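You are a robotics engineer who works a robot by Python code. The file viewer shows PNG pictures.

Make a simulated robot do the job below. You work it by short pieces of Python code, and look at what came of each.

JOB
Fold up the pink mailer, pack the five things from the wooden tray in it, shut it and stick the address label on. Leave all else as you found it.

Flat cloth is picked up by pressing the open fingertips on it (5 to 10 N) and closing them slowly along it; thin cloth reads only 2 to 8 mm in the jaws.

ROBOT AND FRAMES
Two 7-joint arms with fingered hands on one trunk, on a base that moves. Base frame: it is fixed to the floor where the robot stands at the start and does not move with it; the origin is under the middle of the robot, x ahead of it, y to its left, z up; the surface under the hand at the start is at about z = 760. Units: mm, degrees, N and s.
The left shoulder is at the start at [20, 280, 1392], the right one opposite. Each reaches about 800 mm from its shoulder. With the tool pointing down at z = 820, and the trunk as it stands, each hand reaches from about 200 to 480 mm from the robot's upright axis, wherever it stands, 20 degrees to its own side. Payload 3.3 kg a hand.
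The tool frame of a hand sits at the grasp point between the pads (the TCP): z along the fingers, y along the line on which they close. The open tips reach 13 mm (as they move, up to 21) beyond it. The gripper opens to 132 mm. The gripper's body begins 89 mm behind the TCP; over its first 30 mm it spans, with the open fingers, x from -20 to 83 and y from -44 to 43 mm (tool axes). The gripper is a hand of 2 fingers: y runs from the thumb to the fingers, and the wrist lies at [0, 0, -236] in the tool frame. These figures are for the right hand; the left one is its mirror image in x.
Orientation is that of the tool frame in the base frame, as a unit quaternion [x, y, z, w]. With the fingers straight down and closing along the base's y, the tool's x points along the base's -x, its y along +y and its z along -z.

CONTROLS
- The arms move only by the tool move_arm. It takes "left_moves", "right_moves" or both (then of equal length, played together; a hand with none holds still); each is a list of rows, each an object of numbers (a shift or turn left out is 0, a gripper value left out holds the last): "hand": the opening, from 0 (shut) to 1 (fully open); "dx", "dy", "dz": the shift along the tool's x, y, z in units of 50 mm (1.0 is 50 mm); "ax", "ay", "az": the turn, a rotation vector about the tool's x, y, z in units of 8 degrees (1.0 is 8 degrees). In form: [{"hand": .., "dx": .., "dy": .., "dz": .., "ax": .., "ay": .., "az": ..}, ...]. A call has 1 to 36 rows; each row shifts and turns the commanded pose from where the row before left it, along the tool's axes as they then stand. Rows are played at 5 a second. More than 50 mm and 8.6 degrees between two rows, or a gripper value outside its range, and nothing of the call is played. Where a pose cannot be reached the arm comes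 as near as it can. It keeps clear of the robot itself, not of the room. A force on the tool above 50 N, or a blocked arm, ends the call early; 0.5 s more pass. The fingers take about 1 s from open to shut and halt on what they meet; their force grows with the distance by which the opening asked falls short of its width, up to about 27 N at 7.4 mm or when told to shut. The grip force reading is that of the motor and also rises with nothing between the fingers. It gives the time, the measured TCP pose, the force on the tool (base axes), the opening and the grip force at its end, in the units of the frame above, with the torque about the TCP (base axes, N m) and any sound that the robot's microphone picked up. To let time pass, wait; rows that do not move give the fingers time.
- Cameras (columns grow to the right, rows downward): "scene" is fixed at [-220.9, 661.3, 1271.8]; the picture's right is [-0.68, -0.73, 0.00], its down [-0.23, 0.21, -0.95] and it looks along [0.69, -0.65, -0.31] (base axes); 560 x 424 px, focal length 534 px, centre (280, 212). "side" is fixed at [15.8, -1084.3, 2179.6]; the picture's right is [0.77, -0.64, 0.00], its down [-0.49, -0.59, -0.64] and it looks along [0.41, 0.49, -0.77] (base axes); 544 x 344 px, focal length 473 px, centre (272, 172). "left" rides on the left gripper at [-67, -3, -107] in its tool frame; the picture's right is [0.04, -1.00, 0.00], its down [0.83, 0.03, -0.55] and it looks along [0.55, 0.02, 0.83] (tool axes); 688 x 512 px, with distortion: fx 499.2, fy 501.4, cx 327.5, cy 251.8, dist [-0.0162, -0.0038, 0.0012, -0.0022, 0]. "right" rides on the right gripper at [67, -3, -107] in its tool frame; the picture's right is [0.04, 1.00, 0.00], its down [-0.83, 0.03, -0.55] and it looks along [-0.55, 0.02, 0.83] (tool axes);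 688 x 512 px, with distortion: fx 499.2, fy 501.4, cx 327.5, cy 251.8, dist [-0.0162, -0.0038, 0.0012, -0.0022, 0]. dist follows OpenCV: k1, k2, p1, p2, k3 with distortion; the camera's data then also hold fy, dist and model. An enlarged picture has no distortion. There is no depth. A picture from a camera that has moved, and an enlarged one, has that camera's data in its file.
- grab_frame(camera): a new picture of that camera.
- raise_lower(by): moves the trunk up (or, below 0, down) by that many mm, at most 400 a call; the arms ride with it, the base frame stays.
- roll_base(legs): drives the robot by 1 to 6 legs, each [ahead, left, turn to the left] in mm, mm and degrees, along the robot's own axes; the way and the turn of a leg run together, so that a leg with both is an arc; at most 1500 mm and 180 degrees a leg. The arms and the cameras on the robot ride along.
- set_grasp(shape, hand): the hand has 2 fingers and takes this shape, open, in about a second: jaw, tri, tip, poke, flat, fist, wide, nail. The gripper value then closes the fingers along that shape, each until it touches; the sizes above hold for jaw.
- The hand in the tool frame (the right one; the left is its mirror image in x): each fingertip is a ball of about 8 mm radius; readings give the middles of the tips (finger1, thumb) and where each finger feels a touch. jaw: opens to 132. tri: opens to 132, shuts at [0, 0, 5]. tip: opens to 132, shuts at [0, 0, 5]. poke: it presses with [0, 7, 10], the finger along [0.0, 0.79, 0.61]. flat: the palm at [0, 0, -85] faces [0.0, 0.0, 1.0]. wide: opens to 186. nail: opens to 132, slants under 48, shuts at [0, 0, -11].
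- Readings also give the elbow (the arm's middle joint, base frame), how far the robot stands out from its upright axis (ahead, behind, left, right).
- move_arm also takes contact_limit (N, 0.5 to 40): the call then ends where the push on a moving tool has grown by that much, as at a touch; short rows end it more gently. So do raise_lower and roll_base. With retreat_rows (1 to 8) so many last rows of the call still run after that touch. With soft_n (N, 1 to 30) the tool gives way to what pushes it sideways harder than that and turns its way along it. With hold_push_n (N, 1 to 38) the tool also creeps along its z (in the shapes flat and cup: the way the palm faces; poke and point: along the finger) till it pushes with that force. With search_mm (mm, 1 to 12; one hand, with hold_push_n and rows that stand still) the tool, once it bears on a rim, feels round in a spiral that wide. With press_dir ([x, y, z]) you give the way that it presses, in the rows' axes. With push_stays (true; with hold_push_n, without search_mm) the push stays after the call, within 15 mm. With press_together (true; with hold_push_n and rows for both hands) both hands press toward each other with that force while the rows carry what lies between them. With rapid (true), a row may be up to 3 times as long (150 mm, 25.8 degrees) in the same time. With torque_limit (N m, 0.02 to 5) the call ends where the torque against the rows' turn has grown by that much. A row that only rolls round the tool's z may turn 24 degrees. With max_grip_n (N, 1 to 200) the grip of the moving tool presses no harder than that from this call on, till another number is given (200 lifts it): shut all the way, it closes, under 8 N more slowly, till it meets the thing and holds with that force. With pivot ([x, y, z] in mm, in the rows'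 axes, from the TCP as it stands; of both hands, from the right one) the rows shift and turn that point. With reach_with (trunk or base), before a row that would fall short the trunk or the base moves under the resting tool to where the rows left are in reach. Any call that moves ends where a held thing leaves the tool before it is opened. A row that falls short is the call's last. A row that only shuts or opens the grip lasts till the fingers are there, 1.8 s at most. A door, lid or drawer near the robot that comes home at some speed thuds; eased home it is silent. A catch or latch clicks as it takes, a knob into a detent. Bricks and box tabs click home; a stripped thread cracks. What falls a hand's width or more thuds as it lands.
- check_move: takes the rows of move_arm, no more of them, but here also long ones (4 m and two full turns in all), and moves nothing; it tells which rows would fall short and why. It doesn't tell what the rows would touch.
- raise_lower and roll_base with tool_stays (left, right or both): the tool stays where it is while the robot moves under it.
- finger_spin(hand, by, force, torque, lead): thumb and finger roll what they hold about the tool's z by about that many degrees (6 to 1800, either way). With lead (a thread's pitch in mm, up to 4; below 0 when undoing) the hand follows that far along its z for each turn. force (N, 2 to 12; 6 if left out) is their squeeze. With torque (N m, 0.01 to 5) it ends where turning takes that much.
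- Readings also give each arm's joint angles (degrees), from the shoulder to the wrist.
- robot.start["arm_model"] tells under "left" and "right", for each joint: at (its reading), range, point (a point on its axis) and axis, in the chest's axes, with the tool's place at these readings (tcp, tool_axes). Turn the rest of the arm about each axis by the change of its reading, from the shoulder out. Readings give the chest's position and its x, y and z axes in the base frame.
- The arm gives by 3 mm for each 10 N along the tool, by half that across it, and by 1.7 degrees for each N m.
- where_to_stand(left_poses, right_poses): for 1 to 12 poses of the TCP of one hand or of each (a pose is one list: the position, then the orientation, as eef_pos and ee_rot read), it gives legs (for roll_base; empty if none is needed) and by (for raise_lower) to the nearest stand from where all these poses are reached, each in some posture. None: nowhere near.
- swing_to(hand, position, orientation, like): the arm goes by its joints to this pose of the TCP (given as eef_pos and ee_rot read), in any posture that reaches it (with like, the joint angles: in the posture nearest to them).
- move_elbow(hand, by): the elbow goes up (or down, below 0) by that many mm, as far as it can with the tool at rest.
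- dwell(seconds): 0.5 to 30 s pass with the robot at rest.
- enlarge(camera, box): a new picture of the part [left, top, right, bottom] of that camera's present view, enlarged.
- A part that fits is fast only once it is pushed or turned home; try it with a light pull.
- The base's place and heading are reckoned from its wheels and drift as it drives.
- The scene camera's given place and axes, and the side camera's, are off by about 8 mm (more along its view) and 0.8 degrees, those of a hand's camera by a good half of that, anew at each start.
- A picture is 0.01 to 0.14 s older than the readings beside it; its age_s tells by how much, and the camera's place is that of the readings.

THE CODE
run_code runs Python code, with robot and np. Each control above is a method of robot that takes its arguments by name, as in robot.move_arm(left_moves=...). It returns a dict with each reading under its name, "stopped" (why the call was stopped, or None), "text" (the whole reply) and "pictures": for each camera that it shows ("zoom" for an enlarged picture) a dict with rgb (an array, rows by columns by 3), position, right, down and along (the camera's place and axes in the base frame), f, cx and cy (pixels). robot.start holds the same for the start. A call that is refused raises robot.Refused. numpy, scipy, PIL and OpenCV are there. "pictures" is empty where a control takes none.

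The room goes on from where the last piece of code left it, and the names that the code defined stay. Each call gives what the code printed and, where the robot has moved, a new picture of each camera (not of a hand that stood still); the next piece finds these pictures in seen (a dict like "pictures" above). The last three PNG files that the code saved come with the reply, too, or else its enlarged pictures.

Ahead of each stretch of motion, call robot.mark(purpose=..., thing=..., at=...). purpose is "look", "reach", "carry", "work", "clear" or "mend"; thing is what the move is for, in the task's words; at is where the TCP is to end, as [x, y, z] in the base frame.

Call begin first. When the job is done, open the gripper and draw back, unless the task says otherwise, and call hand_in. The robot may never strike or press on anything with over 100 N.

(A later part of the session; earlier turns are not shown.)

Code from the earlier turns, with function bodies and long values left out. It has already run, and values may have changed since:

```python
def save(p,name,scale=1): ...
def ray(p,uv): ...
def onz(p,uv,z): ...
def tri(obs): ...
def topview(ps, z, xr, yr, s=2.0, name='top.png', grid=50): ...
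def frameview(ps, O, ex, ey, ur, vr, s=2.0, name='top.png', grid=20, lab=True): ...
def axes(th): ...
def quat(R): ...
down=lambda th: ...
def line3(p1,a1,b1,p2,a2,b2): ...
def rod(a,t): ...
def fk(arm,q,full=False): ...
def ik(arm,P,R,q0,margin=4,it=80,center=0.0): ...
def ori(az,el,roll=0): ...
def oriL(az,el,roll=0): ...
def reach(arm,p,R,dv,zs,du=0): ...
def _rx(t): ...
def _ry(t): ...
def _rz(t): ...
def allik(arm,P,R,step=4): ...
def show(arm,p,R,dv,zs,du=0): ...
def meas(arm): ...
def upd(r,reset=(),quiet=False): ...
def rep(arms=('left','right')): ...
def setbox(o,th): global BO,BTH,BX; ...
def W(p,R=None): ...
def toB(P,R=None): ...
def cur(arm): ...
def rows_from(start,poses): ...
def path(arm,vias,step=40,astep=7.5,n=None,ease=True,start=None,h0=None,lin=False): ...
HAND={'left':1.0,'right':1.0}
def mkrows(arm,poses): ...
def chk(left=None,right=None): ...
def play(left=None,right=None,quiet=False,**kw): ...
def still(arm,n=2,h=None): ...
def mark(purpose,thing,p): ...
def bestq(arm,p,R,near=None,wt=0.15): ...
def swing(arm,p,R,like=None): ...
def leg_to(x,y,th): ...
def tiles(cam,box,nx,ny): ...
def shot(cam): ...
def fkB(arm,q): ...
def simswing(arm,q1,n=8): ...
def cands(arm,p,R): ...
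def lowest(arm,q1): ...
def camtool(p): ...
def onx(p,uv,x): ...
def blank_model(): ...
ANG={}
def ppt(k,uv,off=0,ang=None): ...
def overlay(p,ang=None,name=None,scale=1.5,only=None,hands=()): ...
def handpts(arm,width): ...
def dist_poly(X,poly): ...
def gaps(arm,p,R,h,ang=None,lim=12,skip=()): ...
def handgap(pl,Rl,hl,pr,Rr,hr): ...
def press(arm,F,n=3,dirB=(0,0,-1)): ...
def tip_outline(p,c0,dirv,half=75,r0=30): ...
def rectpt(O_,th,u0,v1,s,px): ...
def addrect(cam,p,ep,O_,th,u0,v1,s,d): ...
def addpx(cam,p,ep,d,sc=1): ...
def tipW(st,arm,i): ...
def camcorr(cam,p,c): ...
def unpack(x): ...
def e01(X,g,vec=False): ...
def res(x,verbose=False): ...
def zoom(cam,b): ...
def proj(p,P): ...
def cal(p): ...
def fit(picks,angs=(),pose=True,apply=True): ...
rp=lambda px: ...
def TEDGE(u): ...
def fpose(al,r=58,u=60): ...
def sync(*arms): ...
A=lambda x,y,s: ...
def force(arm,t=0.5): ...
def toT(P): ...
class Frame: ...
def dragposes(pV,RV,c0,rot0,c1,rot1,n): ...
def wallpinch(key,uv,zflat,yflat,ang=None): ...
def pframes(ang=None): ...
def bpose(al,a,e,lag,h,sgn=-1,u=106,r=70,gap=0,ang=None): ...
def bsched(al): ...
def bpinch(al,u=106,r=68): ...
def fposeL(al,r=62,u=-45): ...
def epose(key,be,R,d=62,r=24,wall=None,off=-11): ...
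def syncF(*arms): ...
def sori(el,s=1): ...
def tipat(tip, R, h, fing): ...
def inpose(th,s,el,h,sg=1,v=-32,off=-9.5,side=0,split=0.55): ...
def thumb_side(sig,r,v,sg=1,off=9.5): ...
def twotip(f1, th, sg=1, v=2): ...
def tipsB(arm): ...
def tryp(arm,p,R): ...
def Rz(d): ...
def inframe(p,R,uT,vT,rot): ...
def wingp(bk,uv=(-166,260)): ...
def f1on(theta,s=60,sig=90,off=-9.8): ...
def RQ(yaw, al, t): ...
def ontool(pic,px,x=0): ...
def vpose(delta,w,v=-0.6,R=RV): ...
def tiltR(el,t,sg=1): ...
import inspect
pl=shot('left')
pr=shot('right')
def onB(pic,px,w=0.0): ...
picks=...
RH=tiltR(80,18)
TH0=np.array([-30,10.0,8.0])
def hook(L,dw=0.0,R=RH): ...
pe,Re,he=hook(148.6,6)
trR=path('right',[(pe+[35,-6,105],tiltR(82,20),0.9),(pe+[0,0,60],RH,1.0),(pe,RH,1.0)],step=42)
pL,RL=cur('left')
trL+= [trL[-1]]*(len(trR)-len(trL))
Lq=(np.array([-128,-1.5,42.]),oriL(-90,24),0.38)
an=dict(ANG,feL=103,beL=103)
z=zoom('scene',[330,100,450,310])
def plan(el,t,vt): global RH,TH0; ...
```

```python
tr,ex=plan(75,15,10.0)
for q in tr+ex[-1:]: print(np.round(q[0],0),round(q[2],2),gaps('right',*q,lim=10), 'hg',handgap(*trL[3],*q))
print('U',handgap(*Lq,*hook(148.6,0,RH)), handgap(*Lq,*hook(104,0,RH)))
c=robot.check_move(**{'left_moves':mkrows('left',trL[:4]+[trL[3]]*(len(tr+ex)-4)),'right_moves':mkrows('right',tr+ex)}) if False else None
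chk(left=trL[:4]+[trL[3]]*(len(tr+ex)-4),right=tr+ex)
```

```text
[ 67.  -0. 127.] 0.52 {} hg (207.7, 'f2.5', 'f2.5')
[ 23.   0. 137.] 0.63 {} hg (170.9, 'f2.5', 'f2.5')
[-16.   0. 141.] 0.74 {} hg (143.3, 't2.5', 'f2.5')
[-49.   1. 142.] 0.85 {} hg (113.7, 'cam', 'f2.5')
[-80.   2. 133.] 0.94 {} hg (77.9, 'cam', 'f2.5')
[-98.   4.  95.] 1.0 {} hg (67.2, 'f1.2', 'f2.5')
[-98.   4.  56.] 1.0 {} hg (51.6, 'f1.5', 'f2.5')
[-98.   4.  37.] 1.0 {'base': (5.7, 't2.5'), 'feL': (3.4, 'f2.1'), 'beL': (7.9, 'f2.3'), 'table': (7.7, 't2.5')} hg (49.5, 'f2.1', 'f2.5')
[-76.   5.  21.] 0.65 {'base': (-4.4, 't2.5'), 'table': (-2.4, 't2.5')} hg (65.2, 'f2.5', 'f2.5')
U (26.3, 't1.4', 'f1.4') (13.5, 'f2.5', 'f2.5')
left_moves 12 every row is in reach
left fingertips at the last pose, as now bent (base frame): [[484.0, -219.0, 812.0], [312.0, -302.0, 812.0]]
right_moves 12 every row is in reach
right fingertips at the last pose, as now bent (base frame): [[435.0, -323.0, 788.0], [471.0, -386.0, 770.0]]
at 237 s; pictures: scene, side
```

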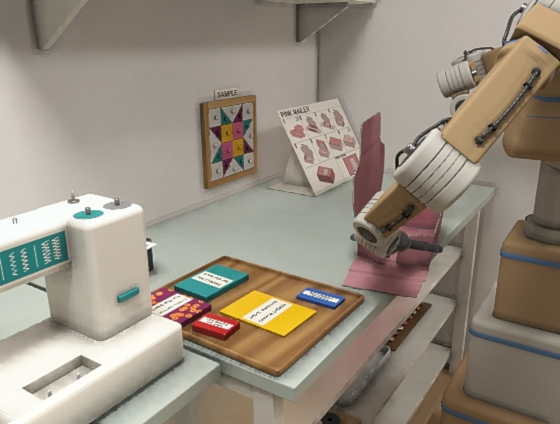

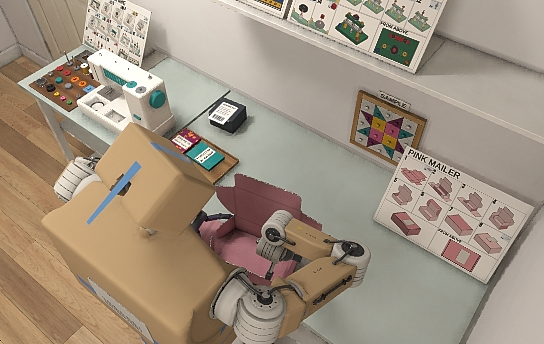

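```python
tr=tr+[hook(148.6,1.0,RH)]
mark('reach','pink mailer: hold the floor by the left ears',tr[-1][0])
r=play(left=trL[:4]+[trL[3]]*(len(tr)-4),right=tr); rep(); print(tipsB('right'))
if not r['stopped']:
    mark('work','pink mailer: pin the floor',tr[-1][0])
    r=press('right',10,3); rep(); print(tipsB('right'))
    mark('reach','pink mailer: left ears',trL[3][0])
    r=robot.set_grasp(shape='jaw',hand='left'); upd(r); HAND['left']=1.0; rep()
pl=shot('left'); overlay(pl,None,'ovl.png',1.5)
```

```text
left joints allow a turn about the tool's z of: [320.0, -90.0]|right joints allow a turn about the tool's z of: [150.0, -30.0]
left t 238.9 box [-177.5   -1.6   46.3] cmd-meas [-0.5  0.1 -0.3] ang 0.2 F [ 0.2  0.1 -0.8] w 174.8 g 0.2 q [ 25  53 -74  87 -17  30 116]
right t 238.9 box [-99.9   4.9  33.8] cmd-meas [ 1.4 -1.2 -1.6] ang 0.3 F [-0.9  0.4  0.7] w 131.7 g 0.1 q [  69  -12 -111   74  -48  -26   67]
[array([-172.8,    0.7,   47.3]), array([-29. ,  11.4,  11. ])]
right joints allow a turn about the tool's z of: [150.0, -30.0]
left t 239.7 box [-177.7   -1.7   46.2] cmd-meas [-0.3  0.2 -0.2] ang 0.2 F [ 0.5  0.3 -0.1] w 174.8 g 0.1 q [ 25  53 -74  87 -17  30 116]
right t 239.7 box [-100.1    4.9   30.2] cmd-meas [0. 0. 0.] ang 0.0 F [-1.5  0.5  7.4] w 131.6 g 0.0 q [  69  -13 -111   73  -49  -26   66]
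[array([-173.2,    0.6,   42.8]), array([-28.3,  11.4,   9. ])]
left t 240.6 box [-177.4   -1.6   46.3] cmd-meas [-0.6  0.1 -0.3] ang 0.2 F [ 0.1  0.3 -0.5] w 132.2 g 0.0 q [ 25  53 -74  87 -17  30 116]
right t 240.6 box [-100.     5.    30.2] cmd-meas [-0.1 -0.   0. ] ang 0.2 F [-0.5  0.6  8.8] w 131.7 g 0.0 q [  69  -13 -112   73  -49  -26   67]
at 241 s; pictures: scene, right, left, side, ovl.png
```

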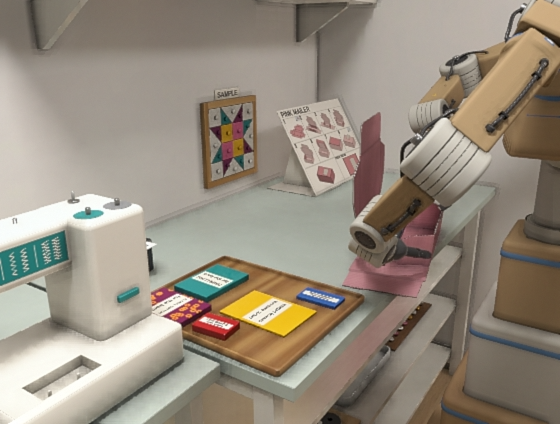

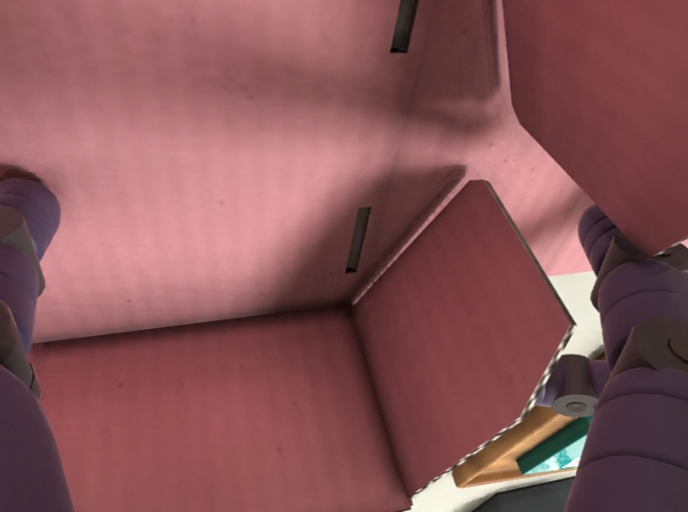

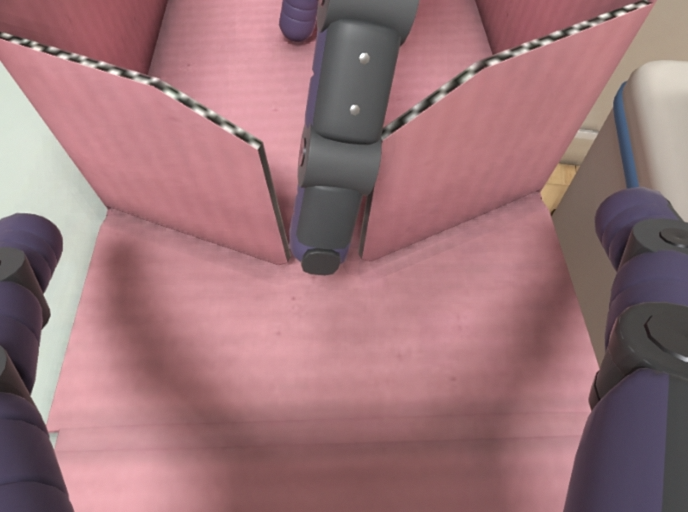

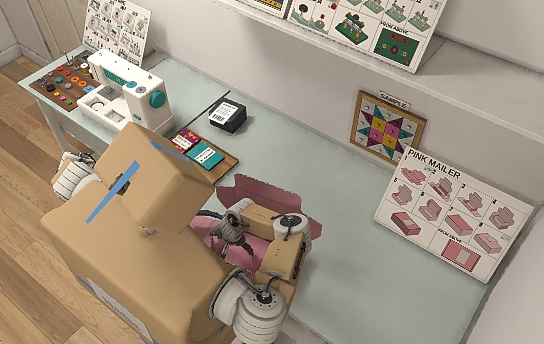

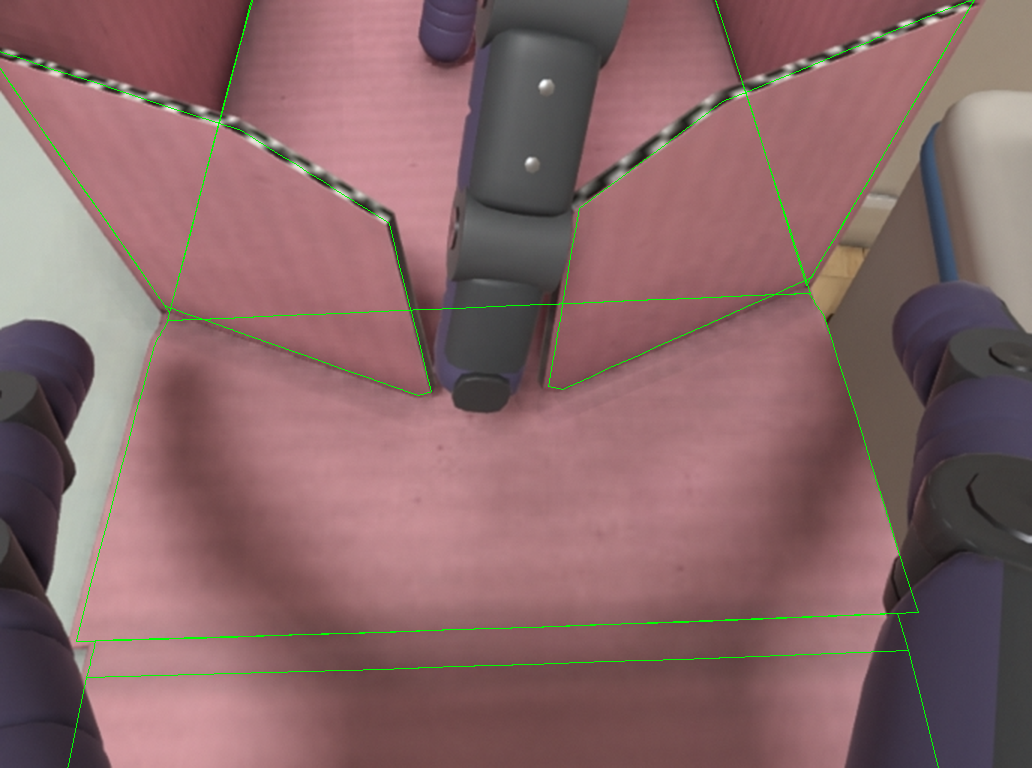

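```python
RLu=oriL(-90,24)
trL=[(np.array([u,-1.0,w]),RLu,h) for u,w,h in [(-176,45.5,.75),(-172,44.5,.52),(-166,43.5,.38),(-157,42.5,.38),(-146,42,.38),(-136,42,.38),(-129,42,.38),(-127,42,.38)]]
mark('work','pink mailer: push the left ears in',trL[-1][0])
r=play(left=trL); rep(); print(tipsB('left'),tipsB('right'))
pl=shot('left'); overlay(pl,dict(ANG,feL=103,beL=103),'ovl.png',1.5)
```

```text
left joints allow a turn about the tool's z of: [320.0, -90.0]
left t 242.7 box [-128.3   -0.9   41.9] cmd-meas [ 1.3 -0.1  0.1] ang 0.2 F [-0.8 -1.3 -0.4] w 41.1 g 3.4 q [ 26  46 -73  86 -18  23 116]
right t 242.7 box [-99.8   4.9  30.1] cmd-meas [-0.3  0.   0.1] ang 0.3 F [-1.5  0.1  8.9] w 131.6 g 0.0 q [  69  -13 -112   73  -49  -26   67]
[array([-125.8,   20.4,   41. ]), array([-125.6,  -30.5,   40.2])] [array([-172.9,    0.6,   42.3]), array([-27.8,  11. ,   8.4])]
at 243 s; pictures: scene, left, side, ovl.png
```

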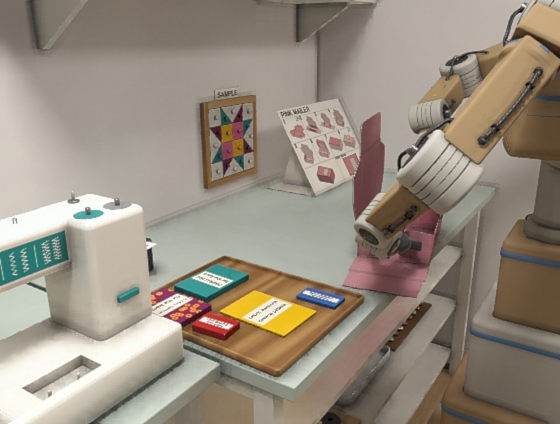

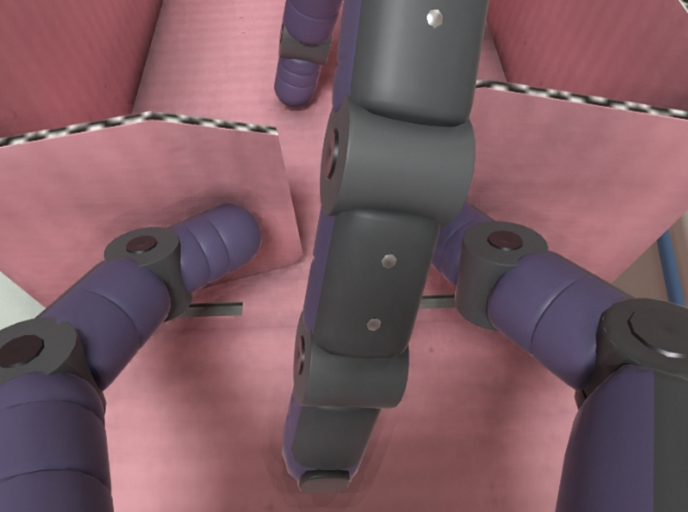

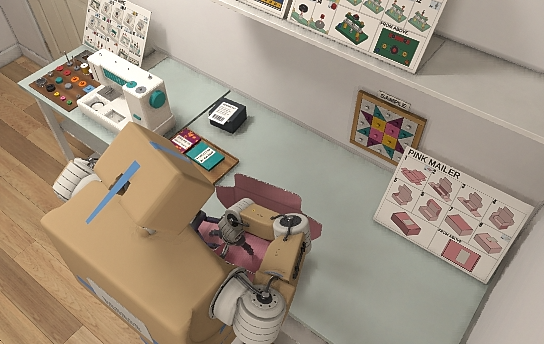

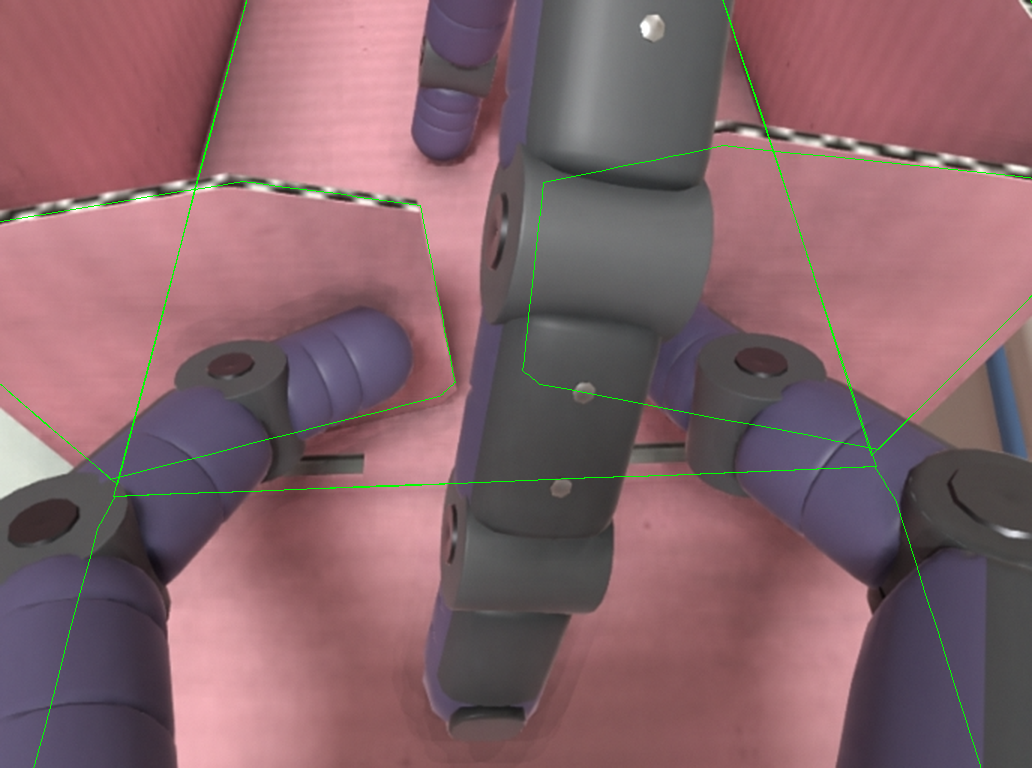

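```python
p0,R0=cur('right')
def hookrel(L): return (p0-R0@[0,(148.6-L)/2,0],R0,(L-16.6)/132)
trR=[hookrel(L) for L in (143,135,126,117,110,106.5,106.5)]
mark('work','pink mailer: hold the left ears in',trR[-1][0])
r=play(right=trR,hold_push_n=12,press_dir=[float(x) for x in R0.T@np.array([0,0,-1.])],push_stays=True); rep(); print(tipsB('left'),tipsB('right'))
pl=shot('left'); overlay(pl,dict(ANG,feL=103,beL=103),'ovl.png',1.5)
print([k for k in r if 'touch' in k], r.get('right_touch'), r.get('left_touch'))
```

```text
right joints allow a turn about the tool's z of: [160.0, -70.0]
left t 245.0 box [-128.8   -0.7   41.9] cmd-meas [ 1.8 -0.3  0.1] ang 0.4 F [-0.7  0.1  0. ] w 47.9 g 0.9 q [ 26  46 -73  86 -18  23 116]
right t 245.0 box [-80.2   6.5  26.7] cmd-meas [0. 0. 0.] ang 0.0 F [-0.1  0.   4.9] w 84.0 g 0.0 q [  69   -9 -112   77  -47  -26   65]
[array([-124.8,   30.4,   40.5]), array([-124.1,  -33.4,   39.7])] [array([-129.8,    4.8,   31.9]), array([-33.5,  10.9,  10.2])]
['left_touch', 'right_touch'] [None, [5.2, -55.8, 12.7]] [[-5.2, 31.8, 14.3], [-4.8, -35.5, 14.6]]
at 245 s; pictures: scene, right, left, side, ovl.png
```

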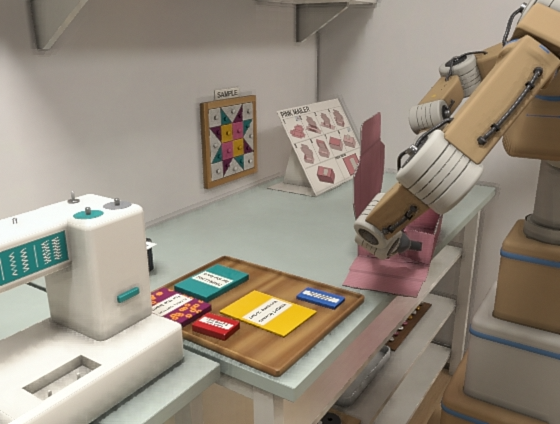

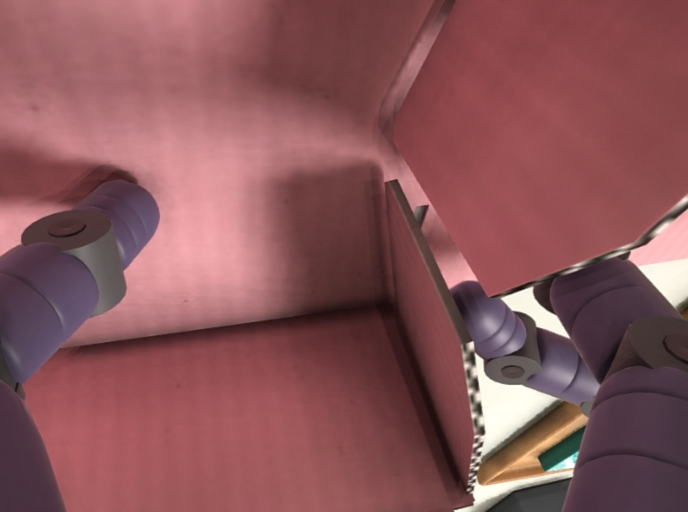

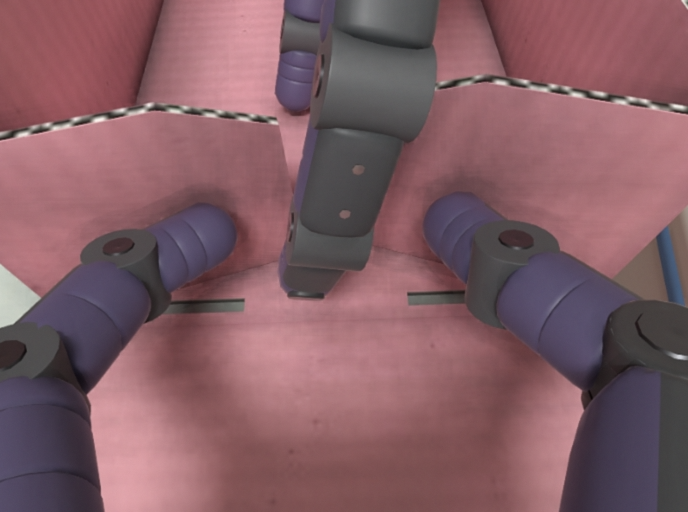

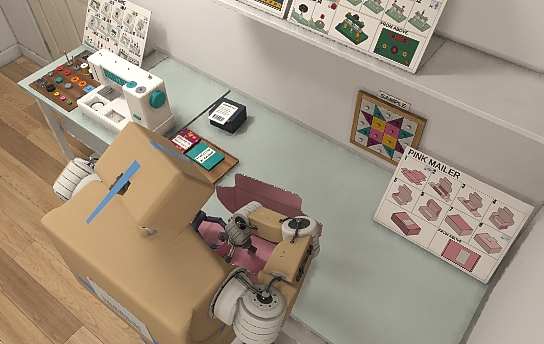

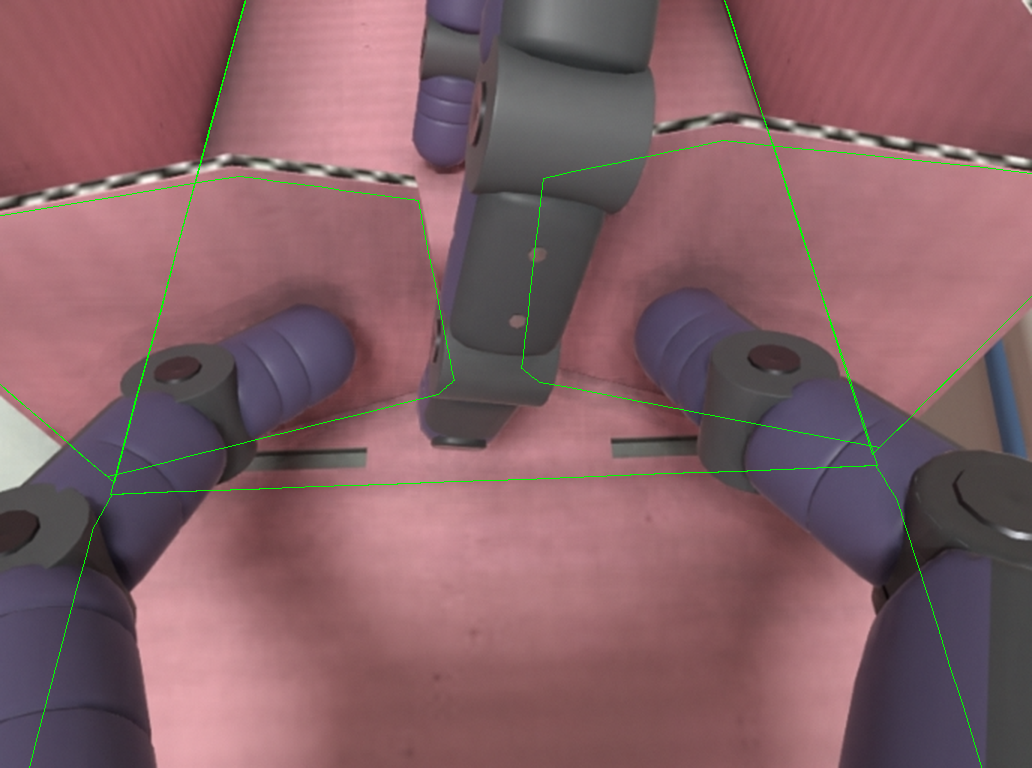

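```python
ANG.update(feL=93,beL=93)
def liftL(sig,r,el,v=-46,h=0.45,off=10.0):
    R=sori(el,-1); return tipat(thumb_side(sig,r,v,-1,off),R,h,-1),R,h
pu,Ru,hu=liftL(0,150,20,off=14.5)
from scipy.spatial.transform import Rotation as Rot, Slerp
def mix(Ra,Rb,t): return Slerp([0,1],Rot.from_matrix([Ra,Rb]))(t).as_matrix()
vias=[(np.array([-180,-3,52.]),mix(RLu,Ru,0.12),0.42),(np.array([-255,-26,66.]),mix(RLu,Ru,0.6),0.45),(pu+[-38,-4,28],Ru,0.45),(pu+[-32,-2,1],Ru,0.45),(pu,Ru,0.45)]
trL=path('left',vias,step=36,astep=8)
PRn=cur('right')+(HAND['right'],)
for q in trL: print(np.round(q[0],0),round(q[2],2),gaps('left',*q,lim=14),handgap(*q,*PRn)[0])
lift=[liftL(s,150-11*s/62,20-12*s/62) for s in (0,3,8,15,23,32,41,49,56,60,62)]
for q,s in zip(lift,(0,3,8,15,23,32,41,49,56,60,62)): print(s,np.round(q[0],0),gaps('left',*q,ang=dict(ANG,sideL=s),lim=10),handgap(*q,*PRn)[0],gaps('right',*PRn,ang=dict(ANG,sideL=s),lim=14,skip=('base','table','feL','beL','front')))
chk(left=trL+lift)
```

```text
[-150.   -2.   46.] 0.39 {'feL': (13.4, 't2.5'), 'beL': (11.6, 'f2.5')} 16.1
[-180.   -3.   52.] 0.42 {} 35.9
[-198.   -5.   56.] 0.43 {} 49.9
[-212.   -9.   59.] 0.43 {} 61.4
[-225.  -13.   62.] 0.44 {} 71.0
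[-235.  -18.   64.] 0.44 {} 79.7
[-246.  -22.   66.] 0.45 {} 88.6
[-257.  -27.   66.] 0.45 {} 98.8
[-271.  -33.   65.] 0.45 {} 111.8
[-285.  -39.   63.] 0.45 {} 126.6
[-298.  -45.   60.] 0.45 {} 140.2
[-306.  -49.   55.] 0.45 {} 149.7
[-307.  -49.   41.] 0.45 {} 150.3
[-289.  -47.   23.] 0.45 {'inL': (5.6, 't2.5')} 131.8
[-270.  -46.   23.] 0.45 {'inL': (3.8, 't2.2')} 113.4
0 [-270.  -46.   27.] {'inL': (-0.7, 't2.2')} 113.5 {'table': (2.8, 't2.5')}
3 [-270.  -46.   35.] {'inL': (-0.1, 't2.5')} 114.4 {'table': (2.8, 't2.5')}
8 [-270.  -46.   48.] {'inL': (-0.1, 't2.5')} 115.1 {'table': (2.8, 't2.5')}
15 [-267.  -46.   66.] {'inL': (-0.1, 't2.5')} 114.4 {'table': (2.8, 't2.5')}
23 [-261.  -46.   86.] {'inL': (-0.0, 't2.5')} 114.1 {'table': (2.8, 't2.5')}
32 [-252.  -46.  106.] {'inL': (0.0, 't2.5')} 114.2 {'table': (2.8, 't2.5')}
41 [-240.  -46.  124.] {'inL': (0.1, 't2.5')} 105.4 {'table': (2.8, 't2.5')}
49 [-227.  -46.  138.] {'inL': (0.2, 't2.5')} 93.2 {'sideL': (10.7, 'f2.5'), 'table': (2.8, 't2.5')}
56 [-214.  -46.  149.] {'inL': (0.3, 't2.5')} 82.8 {'sideL': (6.9, 'f2.5'), 'table': (2.8, 't2.5')}
60 [-206.  -46.  154.] {'inL': (0.3, 't2.5')} 77.0 {'sideL': (4.6, 'f2.5'), 'table': (2.8, 't2.5')}
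62 [-202.  -46.  156.] {'inL': (0.3, 't2.5')} 74.2 {'sideL': (3.4, 'f2.5'), 'table': (2.8, 't2.5')}
left_moves 26 every row is in reach
left fingertips at the last pose, as now bent (base frame): [[354.0, -274.0, 949.0], [350.0, -266.0, 886.0]]
at 245 s; pictures: scene, side
```

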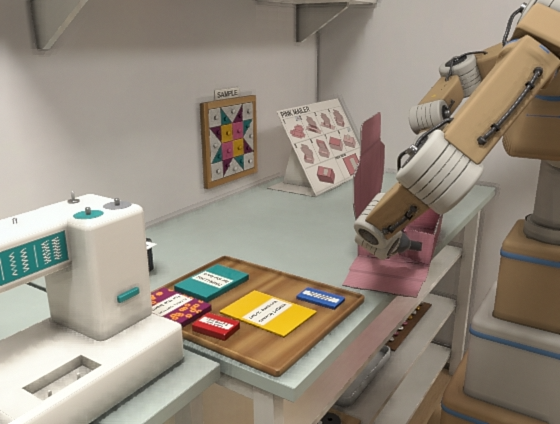

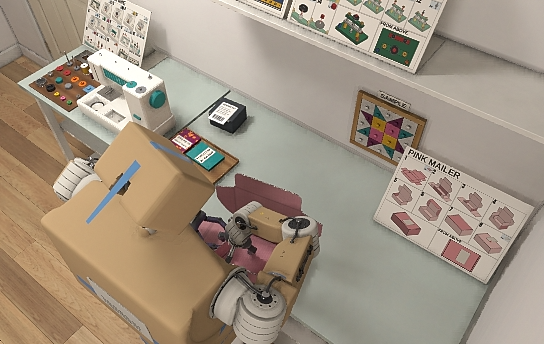

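```python
mark('work','pink mailer: pin the floor',cur('right')[0])
r=press('right',11,3); rep(['right']); print(tipsB('right'))
trL2=[(np.array([-136,-1.3,43.5]),RLu,0.40)]+trL[:13]+[(np.array([-303,-48.5,24.]),Ru,0.45),(np.array([-286,-47,22.]),Ru,0.45),(pu,Ru,0.45)]
mark('reach','pink mailer: left side panel',pu)
r=play(left=trL2); rep(); print(tipsB('left'),tipsB('right'))
pl=shot('left'); overlay(pl,None,'ovl.png',1.5)
```

```text
right joints allow a turn about the tool's z of: [160.0, -60.0]
right t 246.0 box [-80.1   5.1  26.1] cmd-meas [0. 0. 0.] ang 0.0 F [-2.5 -0.  10.4] w 88.9 g 0.0 q [  69   -9 -112   77  -48  -26   65]
[array([-132.8,    2.5,   33.3]), array([-29.4,   9.6,  10.3])]
left joints allow a turn about the tool's z of: [240.0, -200.0]
left t 250.0 box [-270.8  -47.9   22.9] cmd-meas [0.6 1.9 0. ] ang 0.5 F [-0.2  0.3 -0.4] w 58.0 g 0.2 q [ 23  60 -90  77   5  50  28]
right t 250.0 box [-79.4   6.1  25.7] cmd-meas [-0.6 -1.   0.4] ang 0.2 F [1.4 0.4 4.9] w 69.9 g 1.6 q [  69   -9 -112   77  -47  -26   65]
[array([-254.1,  -47.4,   56.7]), array([-278.8,  -47.4,  -13.4])] [array([-120.9,    4.4,   30.9]), array([-37.1,   9.6,  11.1])]
at 250 s; pictures: scene, right, left, side, ovl.png
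```

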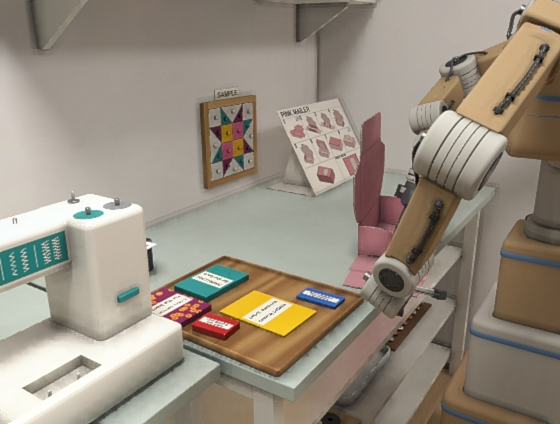

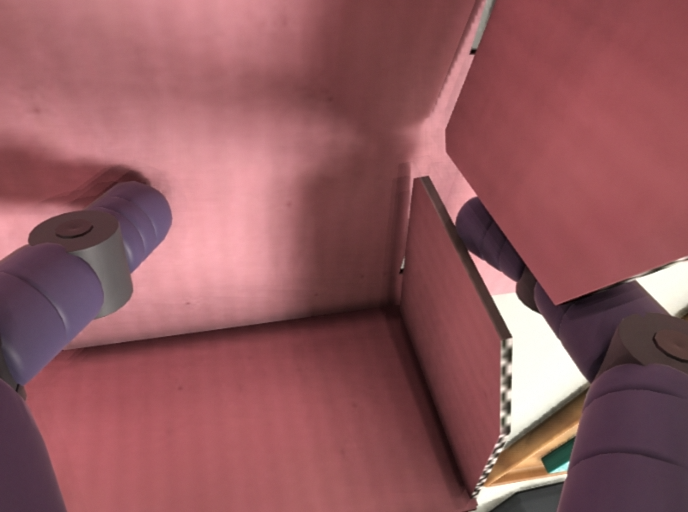

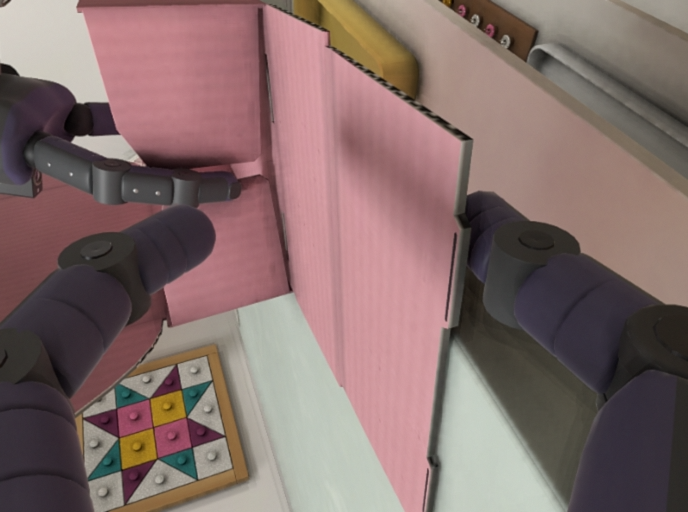

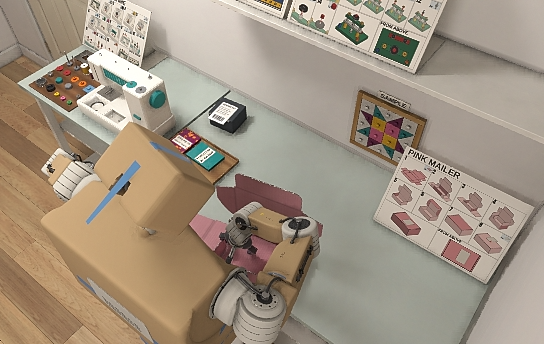

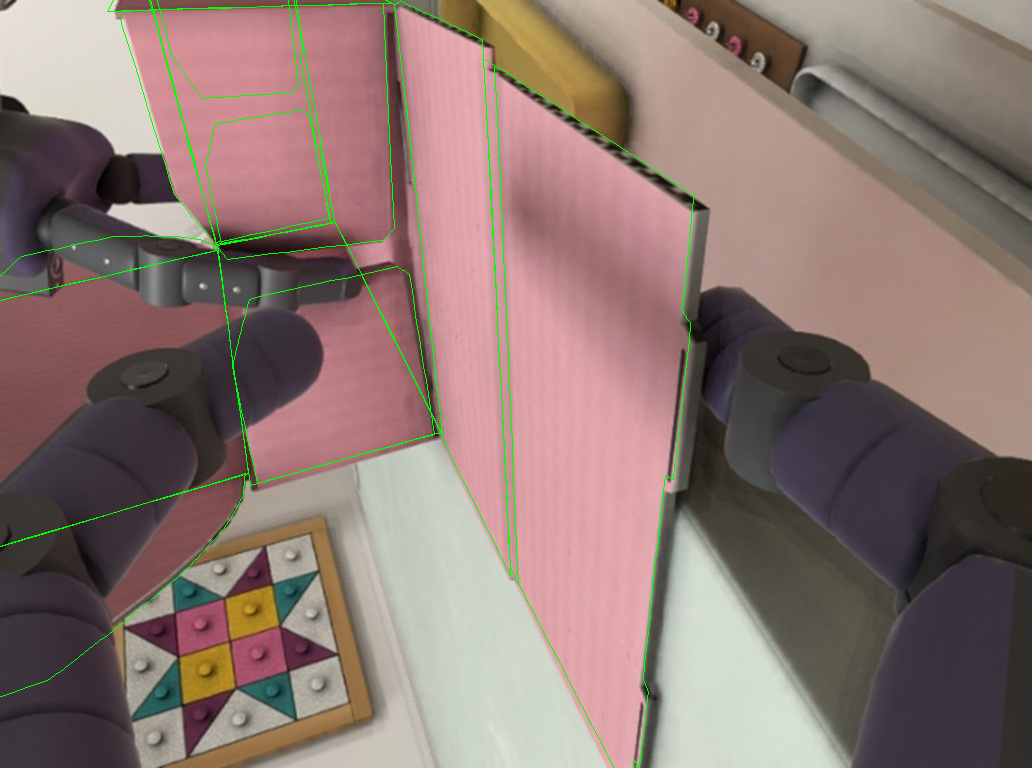

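```python
mark('work','pink mailer: raise the left side wall',lift[-1][0])
r=press('right',9,2); rep(['right']); print(tipsB('right'))
lift2=[(p+[-1.5,0,0],R,h) for p,R,h in lift]
r=play(left=lift2); rep(); print(tipsB('left'),tipsB('right'))
pl=shot('left'); overlay(pl,dict(ANG,sideL=62),'ovl.png',1.5)
```

```text
right joints allow a turn about the tool's z of: [160.0, -60.0]
right t 250.8 box [-79.4   6.2  26.1] cmd-meas [0. 0. 0.] ang 0.0 F [ 2.1 -0.6 10.1] w 67.1 g 0.1 q [  69   -9 -112   76  -47  -26   65]
[array([-120.8,    4.5,   31.2]), array([-38.7,  10.1,  12.4])]
left joints allow a turn about the tool's z of: [210.0, -140.0]
left t 253.3 box [-204.7  -47.8  154.9] cmd-meas [1.  1.8 1.5] ang 0.3 F [-1.3  0.8 -0.2] w 57.7 g 0.0 q [ 24  69 -84 105   5  42  34]
right t 253.3 box [-79.7   6.1  26.5] cmd-meas [ 0.3  0.1 -0.4] ang 0.3 F [ 2.8 -1.7  9.9] w 67.1 g 0.5 q [  69   -9 -112   76  -48  -26   65]
[array([-195. ,  -47.3,  191.4]), array([-204.8,  -48.4,  116.7])] [array([-121.1,    4.5,   31.5]), array([-39. ,   9.9,  12.9])]
at 253 s; pictures: scene, right, left, side, ovl.png
```

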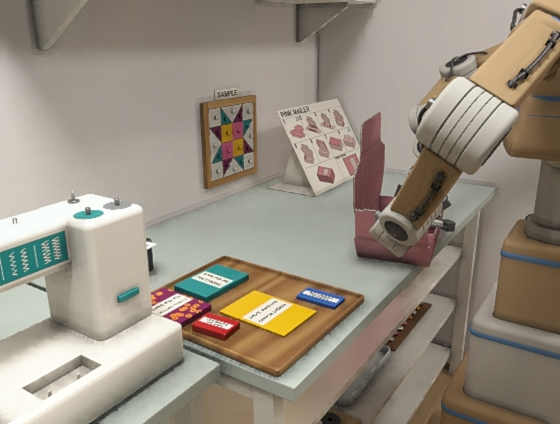

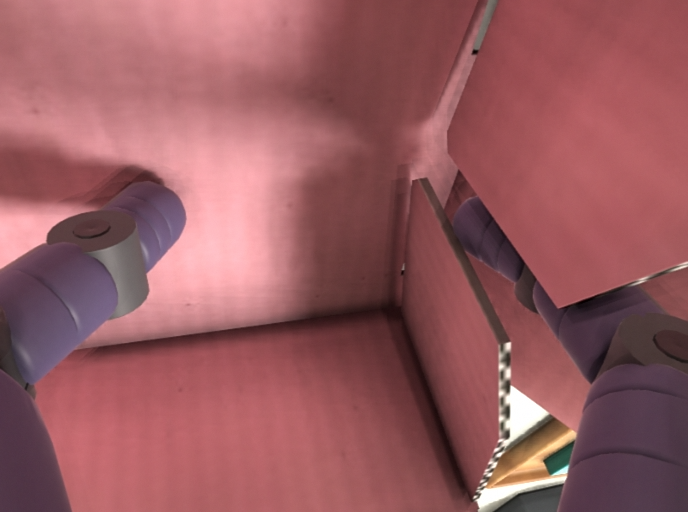

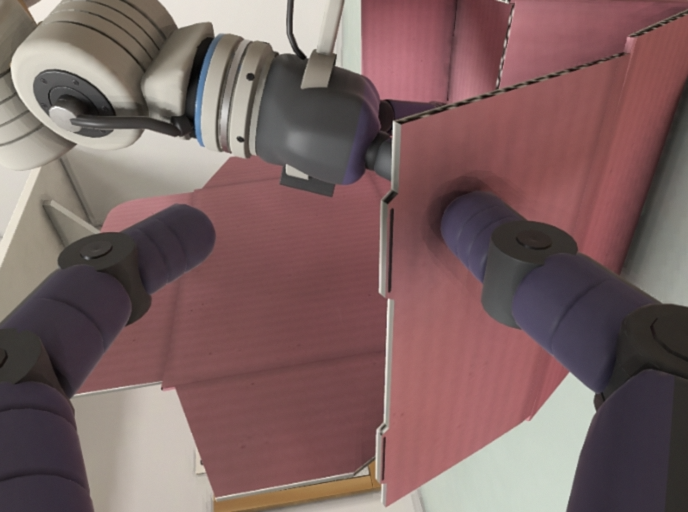

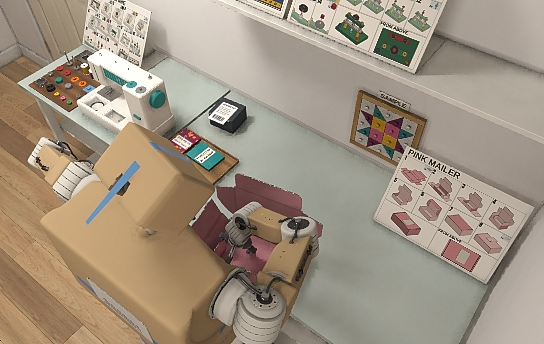

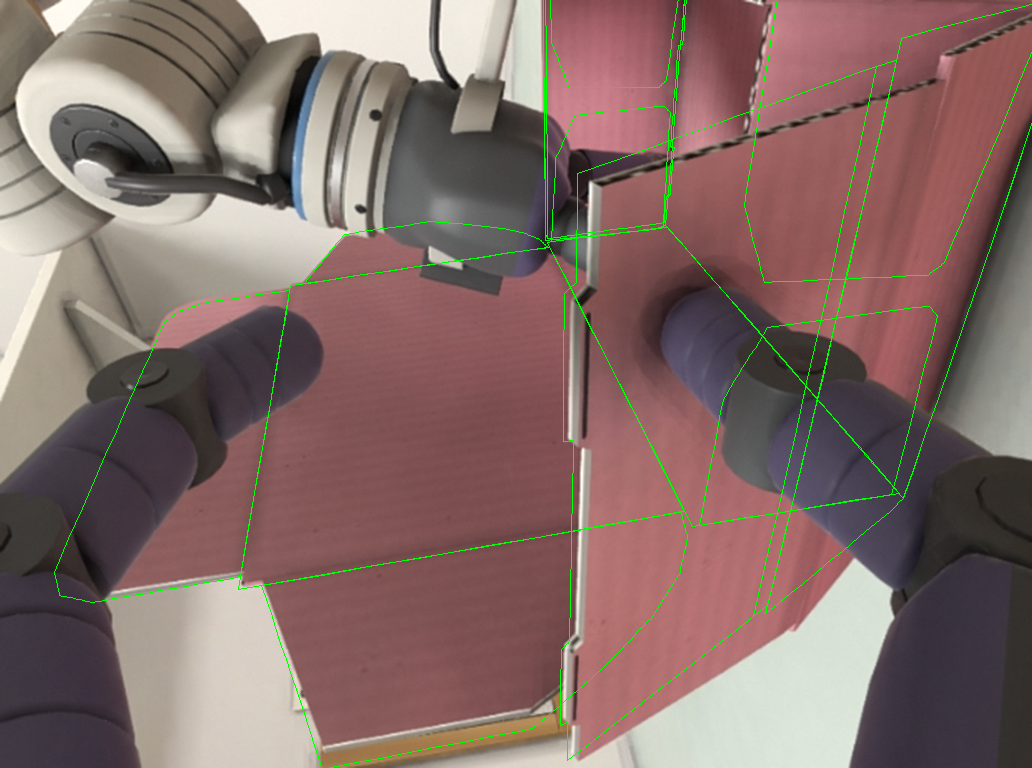

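```python
pr=shot('right')
ANG.update(sideL=55,stripL=6,inL=6)
picks=[(pl,A(947,52,1.5),'sideL',(-207.3,-83)),(pl,A(596,183,1.5),'inL',(-289.1,-76)),(pl,A(575,757,1.5),'inL',(-289.1,76)),(pl,A(795,631,1.5),'sideL',(-207.3,83)),
 (pl,A(578,445,1.5),'inL',(-291.5,-28.5)),
 (pl,A(243,578,1.5),'lid',(-117.8,320.2)),(pl,A(322,748,1.5),'wingL',(-186,288.8)),(pl,A(531,711,1.5),'wingL',(-186,229)),(pl,A(291,287,1.5),'lid',(117.8,320.2)),
 (pr,A(400,308,1),'base',(-124.8,80.4)),(pr,A(402,271,1),'base',(-121.9,58.6)),(pr,A(474,52,1),'base',(-121.9,-27.6))]
fit(picks,angs=('sideL','inL','lid','wingL'),pose=True,apply=True)
overlay(pl,None,'ovl.png',1.5); overlay(pr,None,'ovr.png',1.5)
print([np.round(ppt('wingL',uv,0,ANG),1) for uv in [(-186,229),(-172,205),(-144,171),(-130,163)]]); rep(); print(tipsB('left'),tipsB('right'))
```

```text
shift [3.1 3.1 0.4] {'sideL': 53.0, 'inL': 9.6, 'lid': -0.8, 'wingL': 1.1} res [0.1 0.7 0.8 0.9 0.5 2.2 1.1 0.2 0.9 1.2 0.7 0.9]
[array([-186. ,   84. ,  146.7]), array([-172. ,   83.4,  122.7]), array([-144. ,   82.8,   88.7]), array([-130. ,   82.8,   80.7])]
left t 253.3 box [-208.2  -49.3  154.9] cmd-meas [1.  1.8 1.5] ang 0.3 F [-1.3  0.8 -0.2] w 57.7 g 0.0 q [ 24  69 -84 105   5  42  34]
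right t 253.3 box [-82.7   3.7  26.5] cmd-meas [ 0.3  0.1 -0.4] ang 0.3 F [ 2.8 -1.7  9.9] w 67.1 g 0.5 q [  69   -9 -112   76  -48  -26   65]
[array([-198.4,  -48.9,  191.4]), array([-208.3,  -49.9,  116.7])] [array([-124.2,    2.4,   31.5]), array([-42. ,   7.1,  12.9])]
at 253 s; pictures: ovl.png, ovr.png
```

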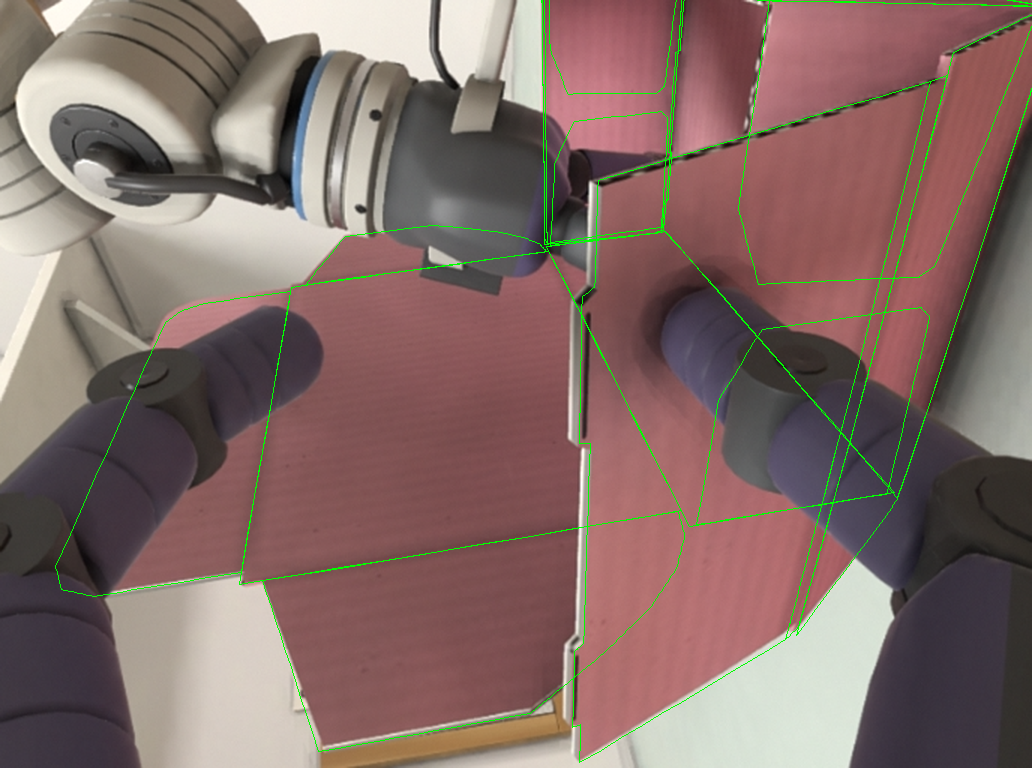

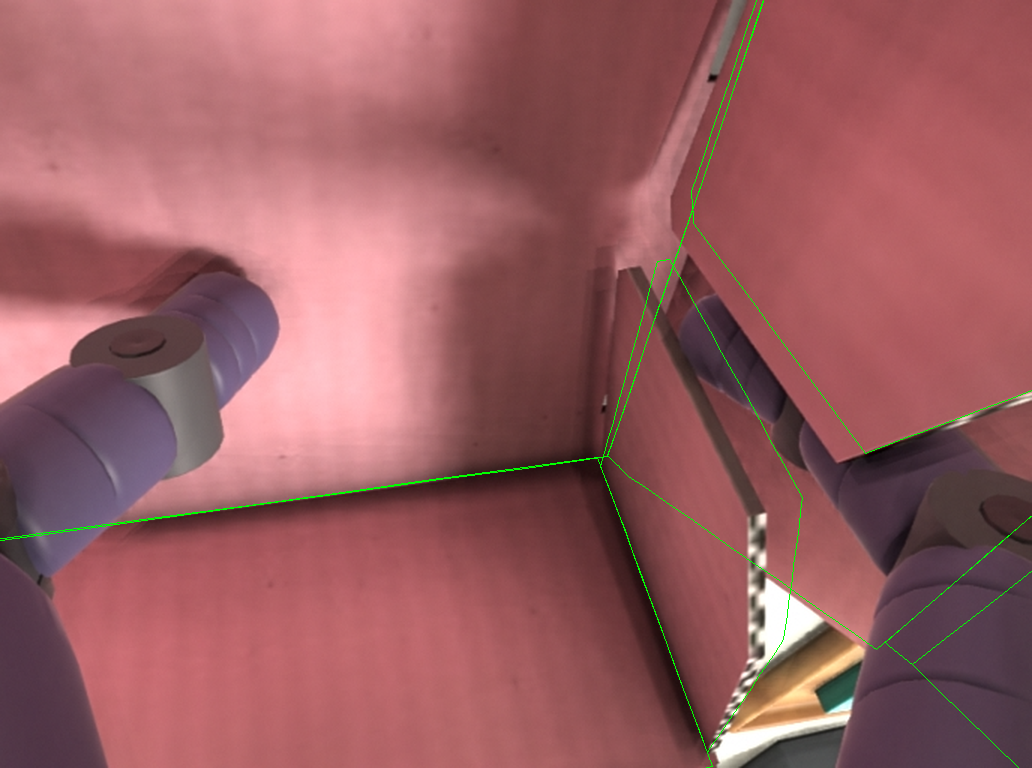

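```python
pL,RL=cur('left'); th=pL+RL@[0,-(8.3+66*0.45),5]; print(th)
d=np.array([-128.5-th[0],th[2]]); r0=np.linalg.norm(d); a0=np.degrees(np.arctan2(d[1],d[0])); print(r0,a0)
def arc(a,el=8,h=0.45,v=None):
    rr=r0-(a-a0)*0.145; R=sori(el,-1)
    return tipat([-128.5-rr*np.cos(np.radians(a)),th[1] if v is None else v,rr*np.sin(np.radians(a))],R,h,-1),R,h
up=[arc(a0+x) for x in (4,10,16,21,23)]
dn=[arc(a0+x) for x in (20,12,2,-8,-16,-21)]
PRn=cur('right')+(0.51,)
an=dict(ANG,sideL=76)
print(gaps('right',*PRn,ang=an,lim=20,skip=('base','table','feL','beL','front')),gaps('left',*up[-1],ang=an,lim=20),handgap(*up[-1],*PRn))
print([np.round(q[0],0) for q in up+dn])
mark('work','pink mailer: raise the left side wall',up[-1][0])
r=play(left=up+dn); rep(); print(tipsB('left'),tipsB('right'))
pl=shot('left'); overlay(pl,dict(ANG,sideL=42,stripL=2,inL=2),'ovl.png',1.5)
```

```text
[-207.52703978  -47.49313898  118.03499978]
142.04764760354857 56.19681757761449
{'sideL': (2.4, 'f2.5'), 'stripL': (10.3, 'f0.5'), 'inL': (10.5, 'f0.5'), 'table': (5.2, 't2.5')} {'inL': (-1.8, 't2.5')} (46.9, 't2.5', 'f0.2')
[array([-198.,  -47.,  161.]), array([-185.,  -47.,  167.]), array([-171.,  -47.,  171.]), array([-159.,  -47.,  174.]), array([-154.,  -47.,  175.]), array([-161.,  -47.,  173.]), array([-180.,  -47.,  169.]), array([-203.,  -47.,  159.]), array([-224.,  -47.,  145.]), array([-238.,  -47.,  132.]), array([-247.,  -47.,  122.])]
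left joints allow a turn about the tool's z of: [230.0, -180.0]
left t 255.9 box [-247.3  -48.3  122.1] cmd-meas [ 0.6  0.8 -0.1] ang 0.2 F [-0.2 -0.1 -1.1] w 58.5 g 0.1 q [ 22  68 -86  94  10  51  33]
right t 255.9 box [-82.8   3.7  26.5] cmd-meas [ 0.4  0.  -0.4] ang 0.2 F [ 3.1 -0.2  9.5] w 67.1 g 0.7 q [  69   -9 -112   76  -48  -26   65]
[array([-237.7,  -47.8,  158.6]), array([-247.4,  -48.4,   84.3])] [array([-124.3,    2.4,   31.5]), array([-42.5,   6.9,  11.9])]
at 256 s; pictures: scene, left, side, ovl.png
```

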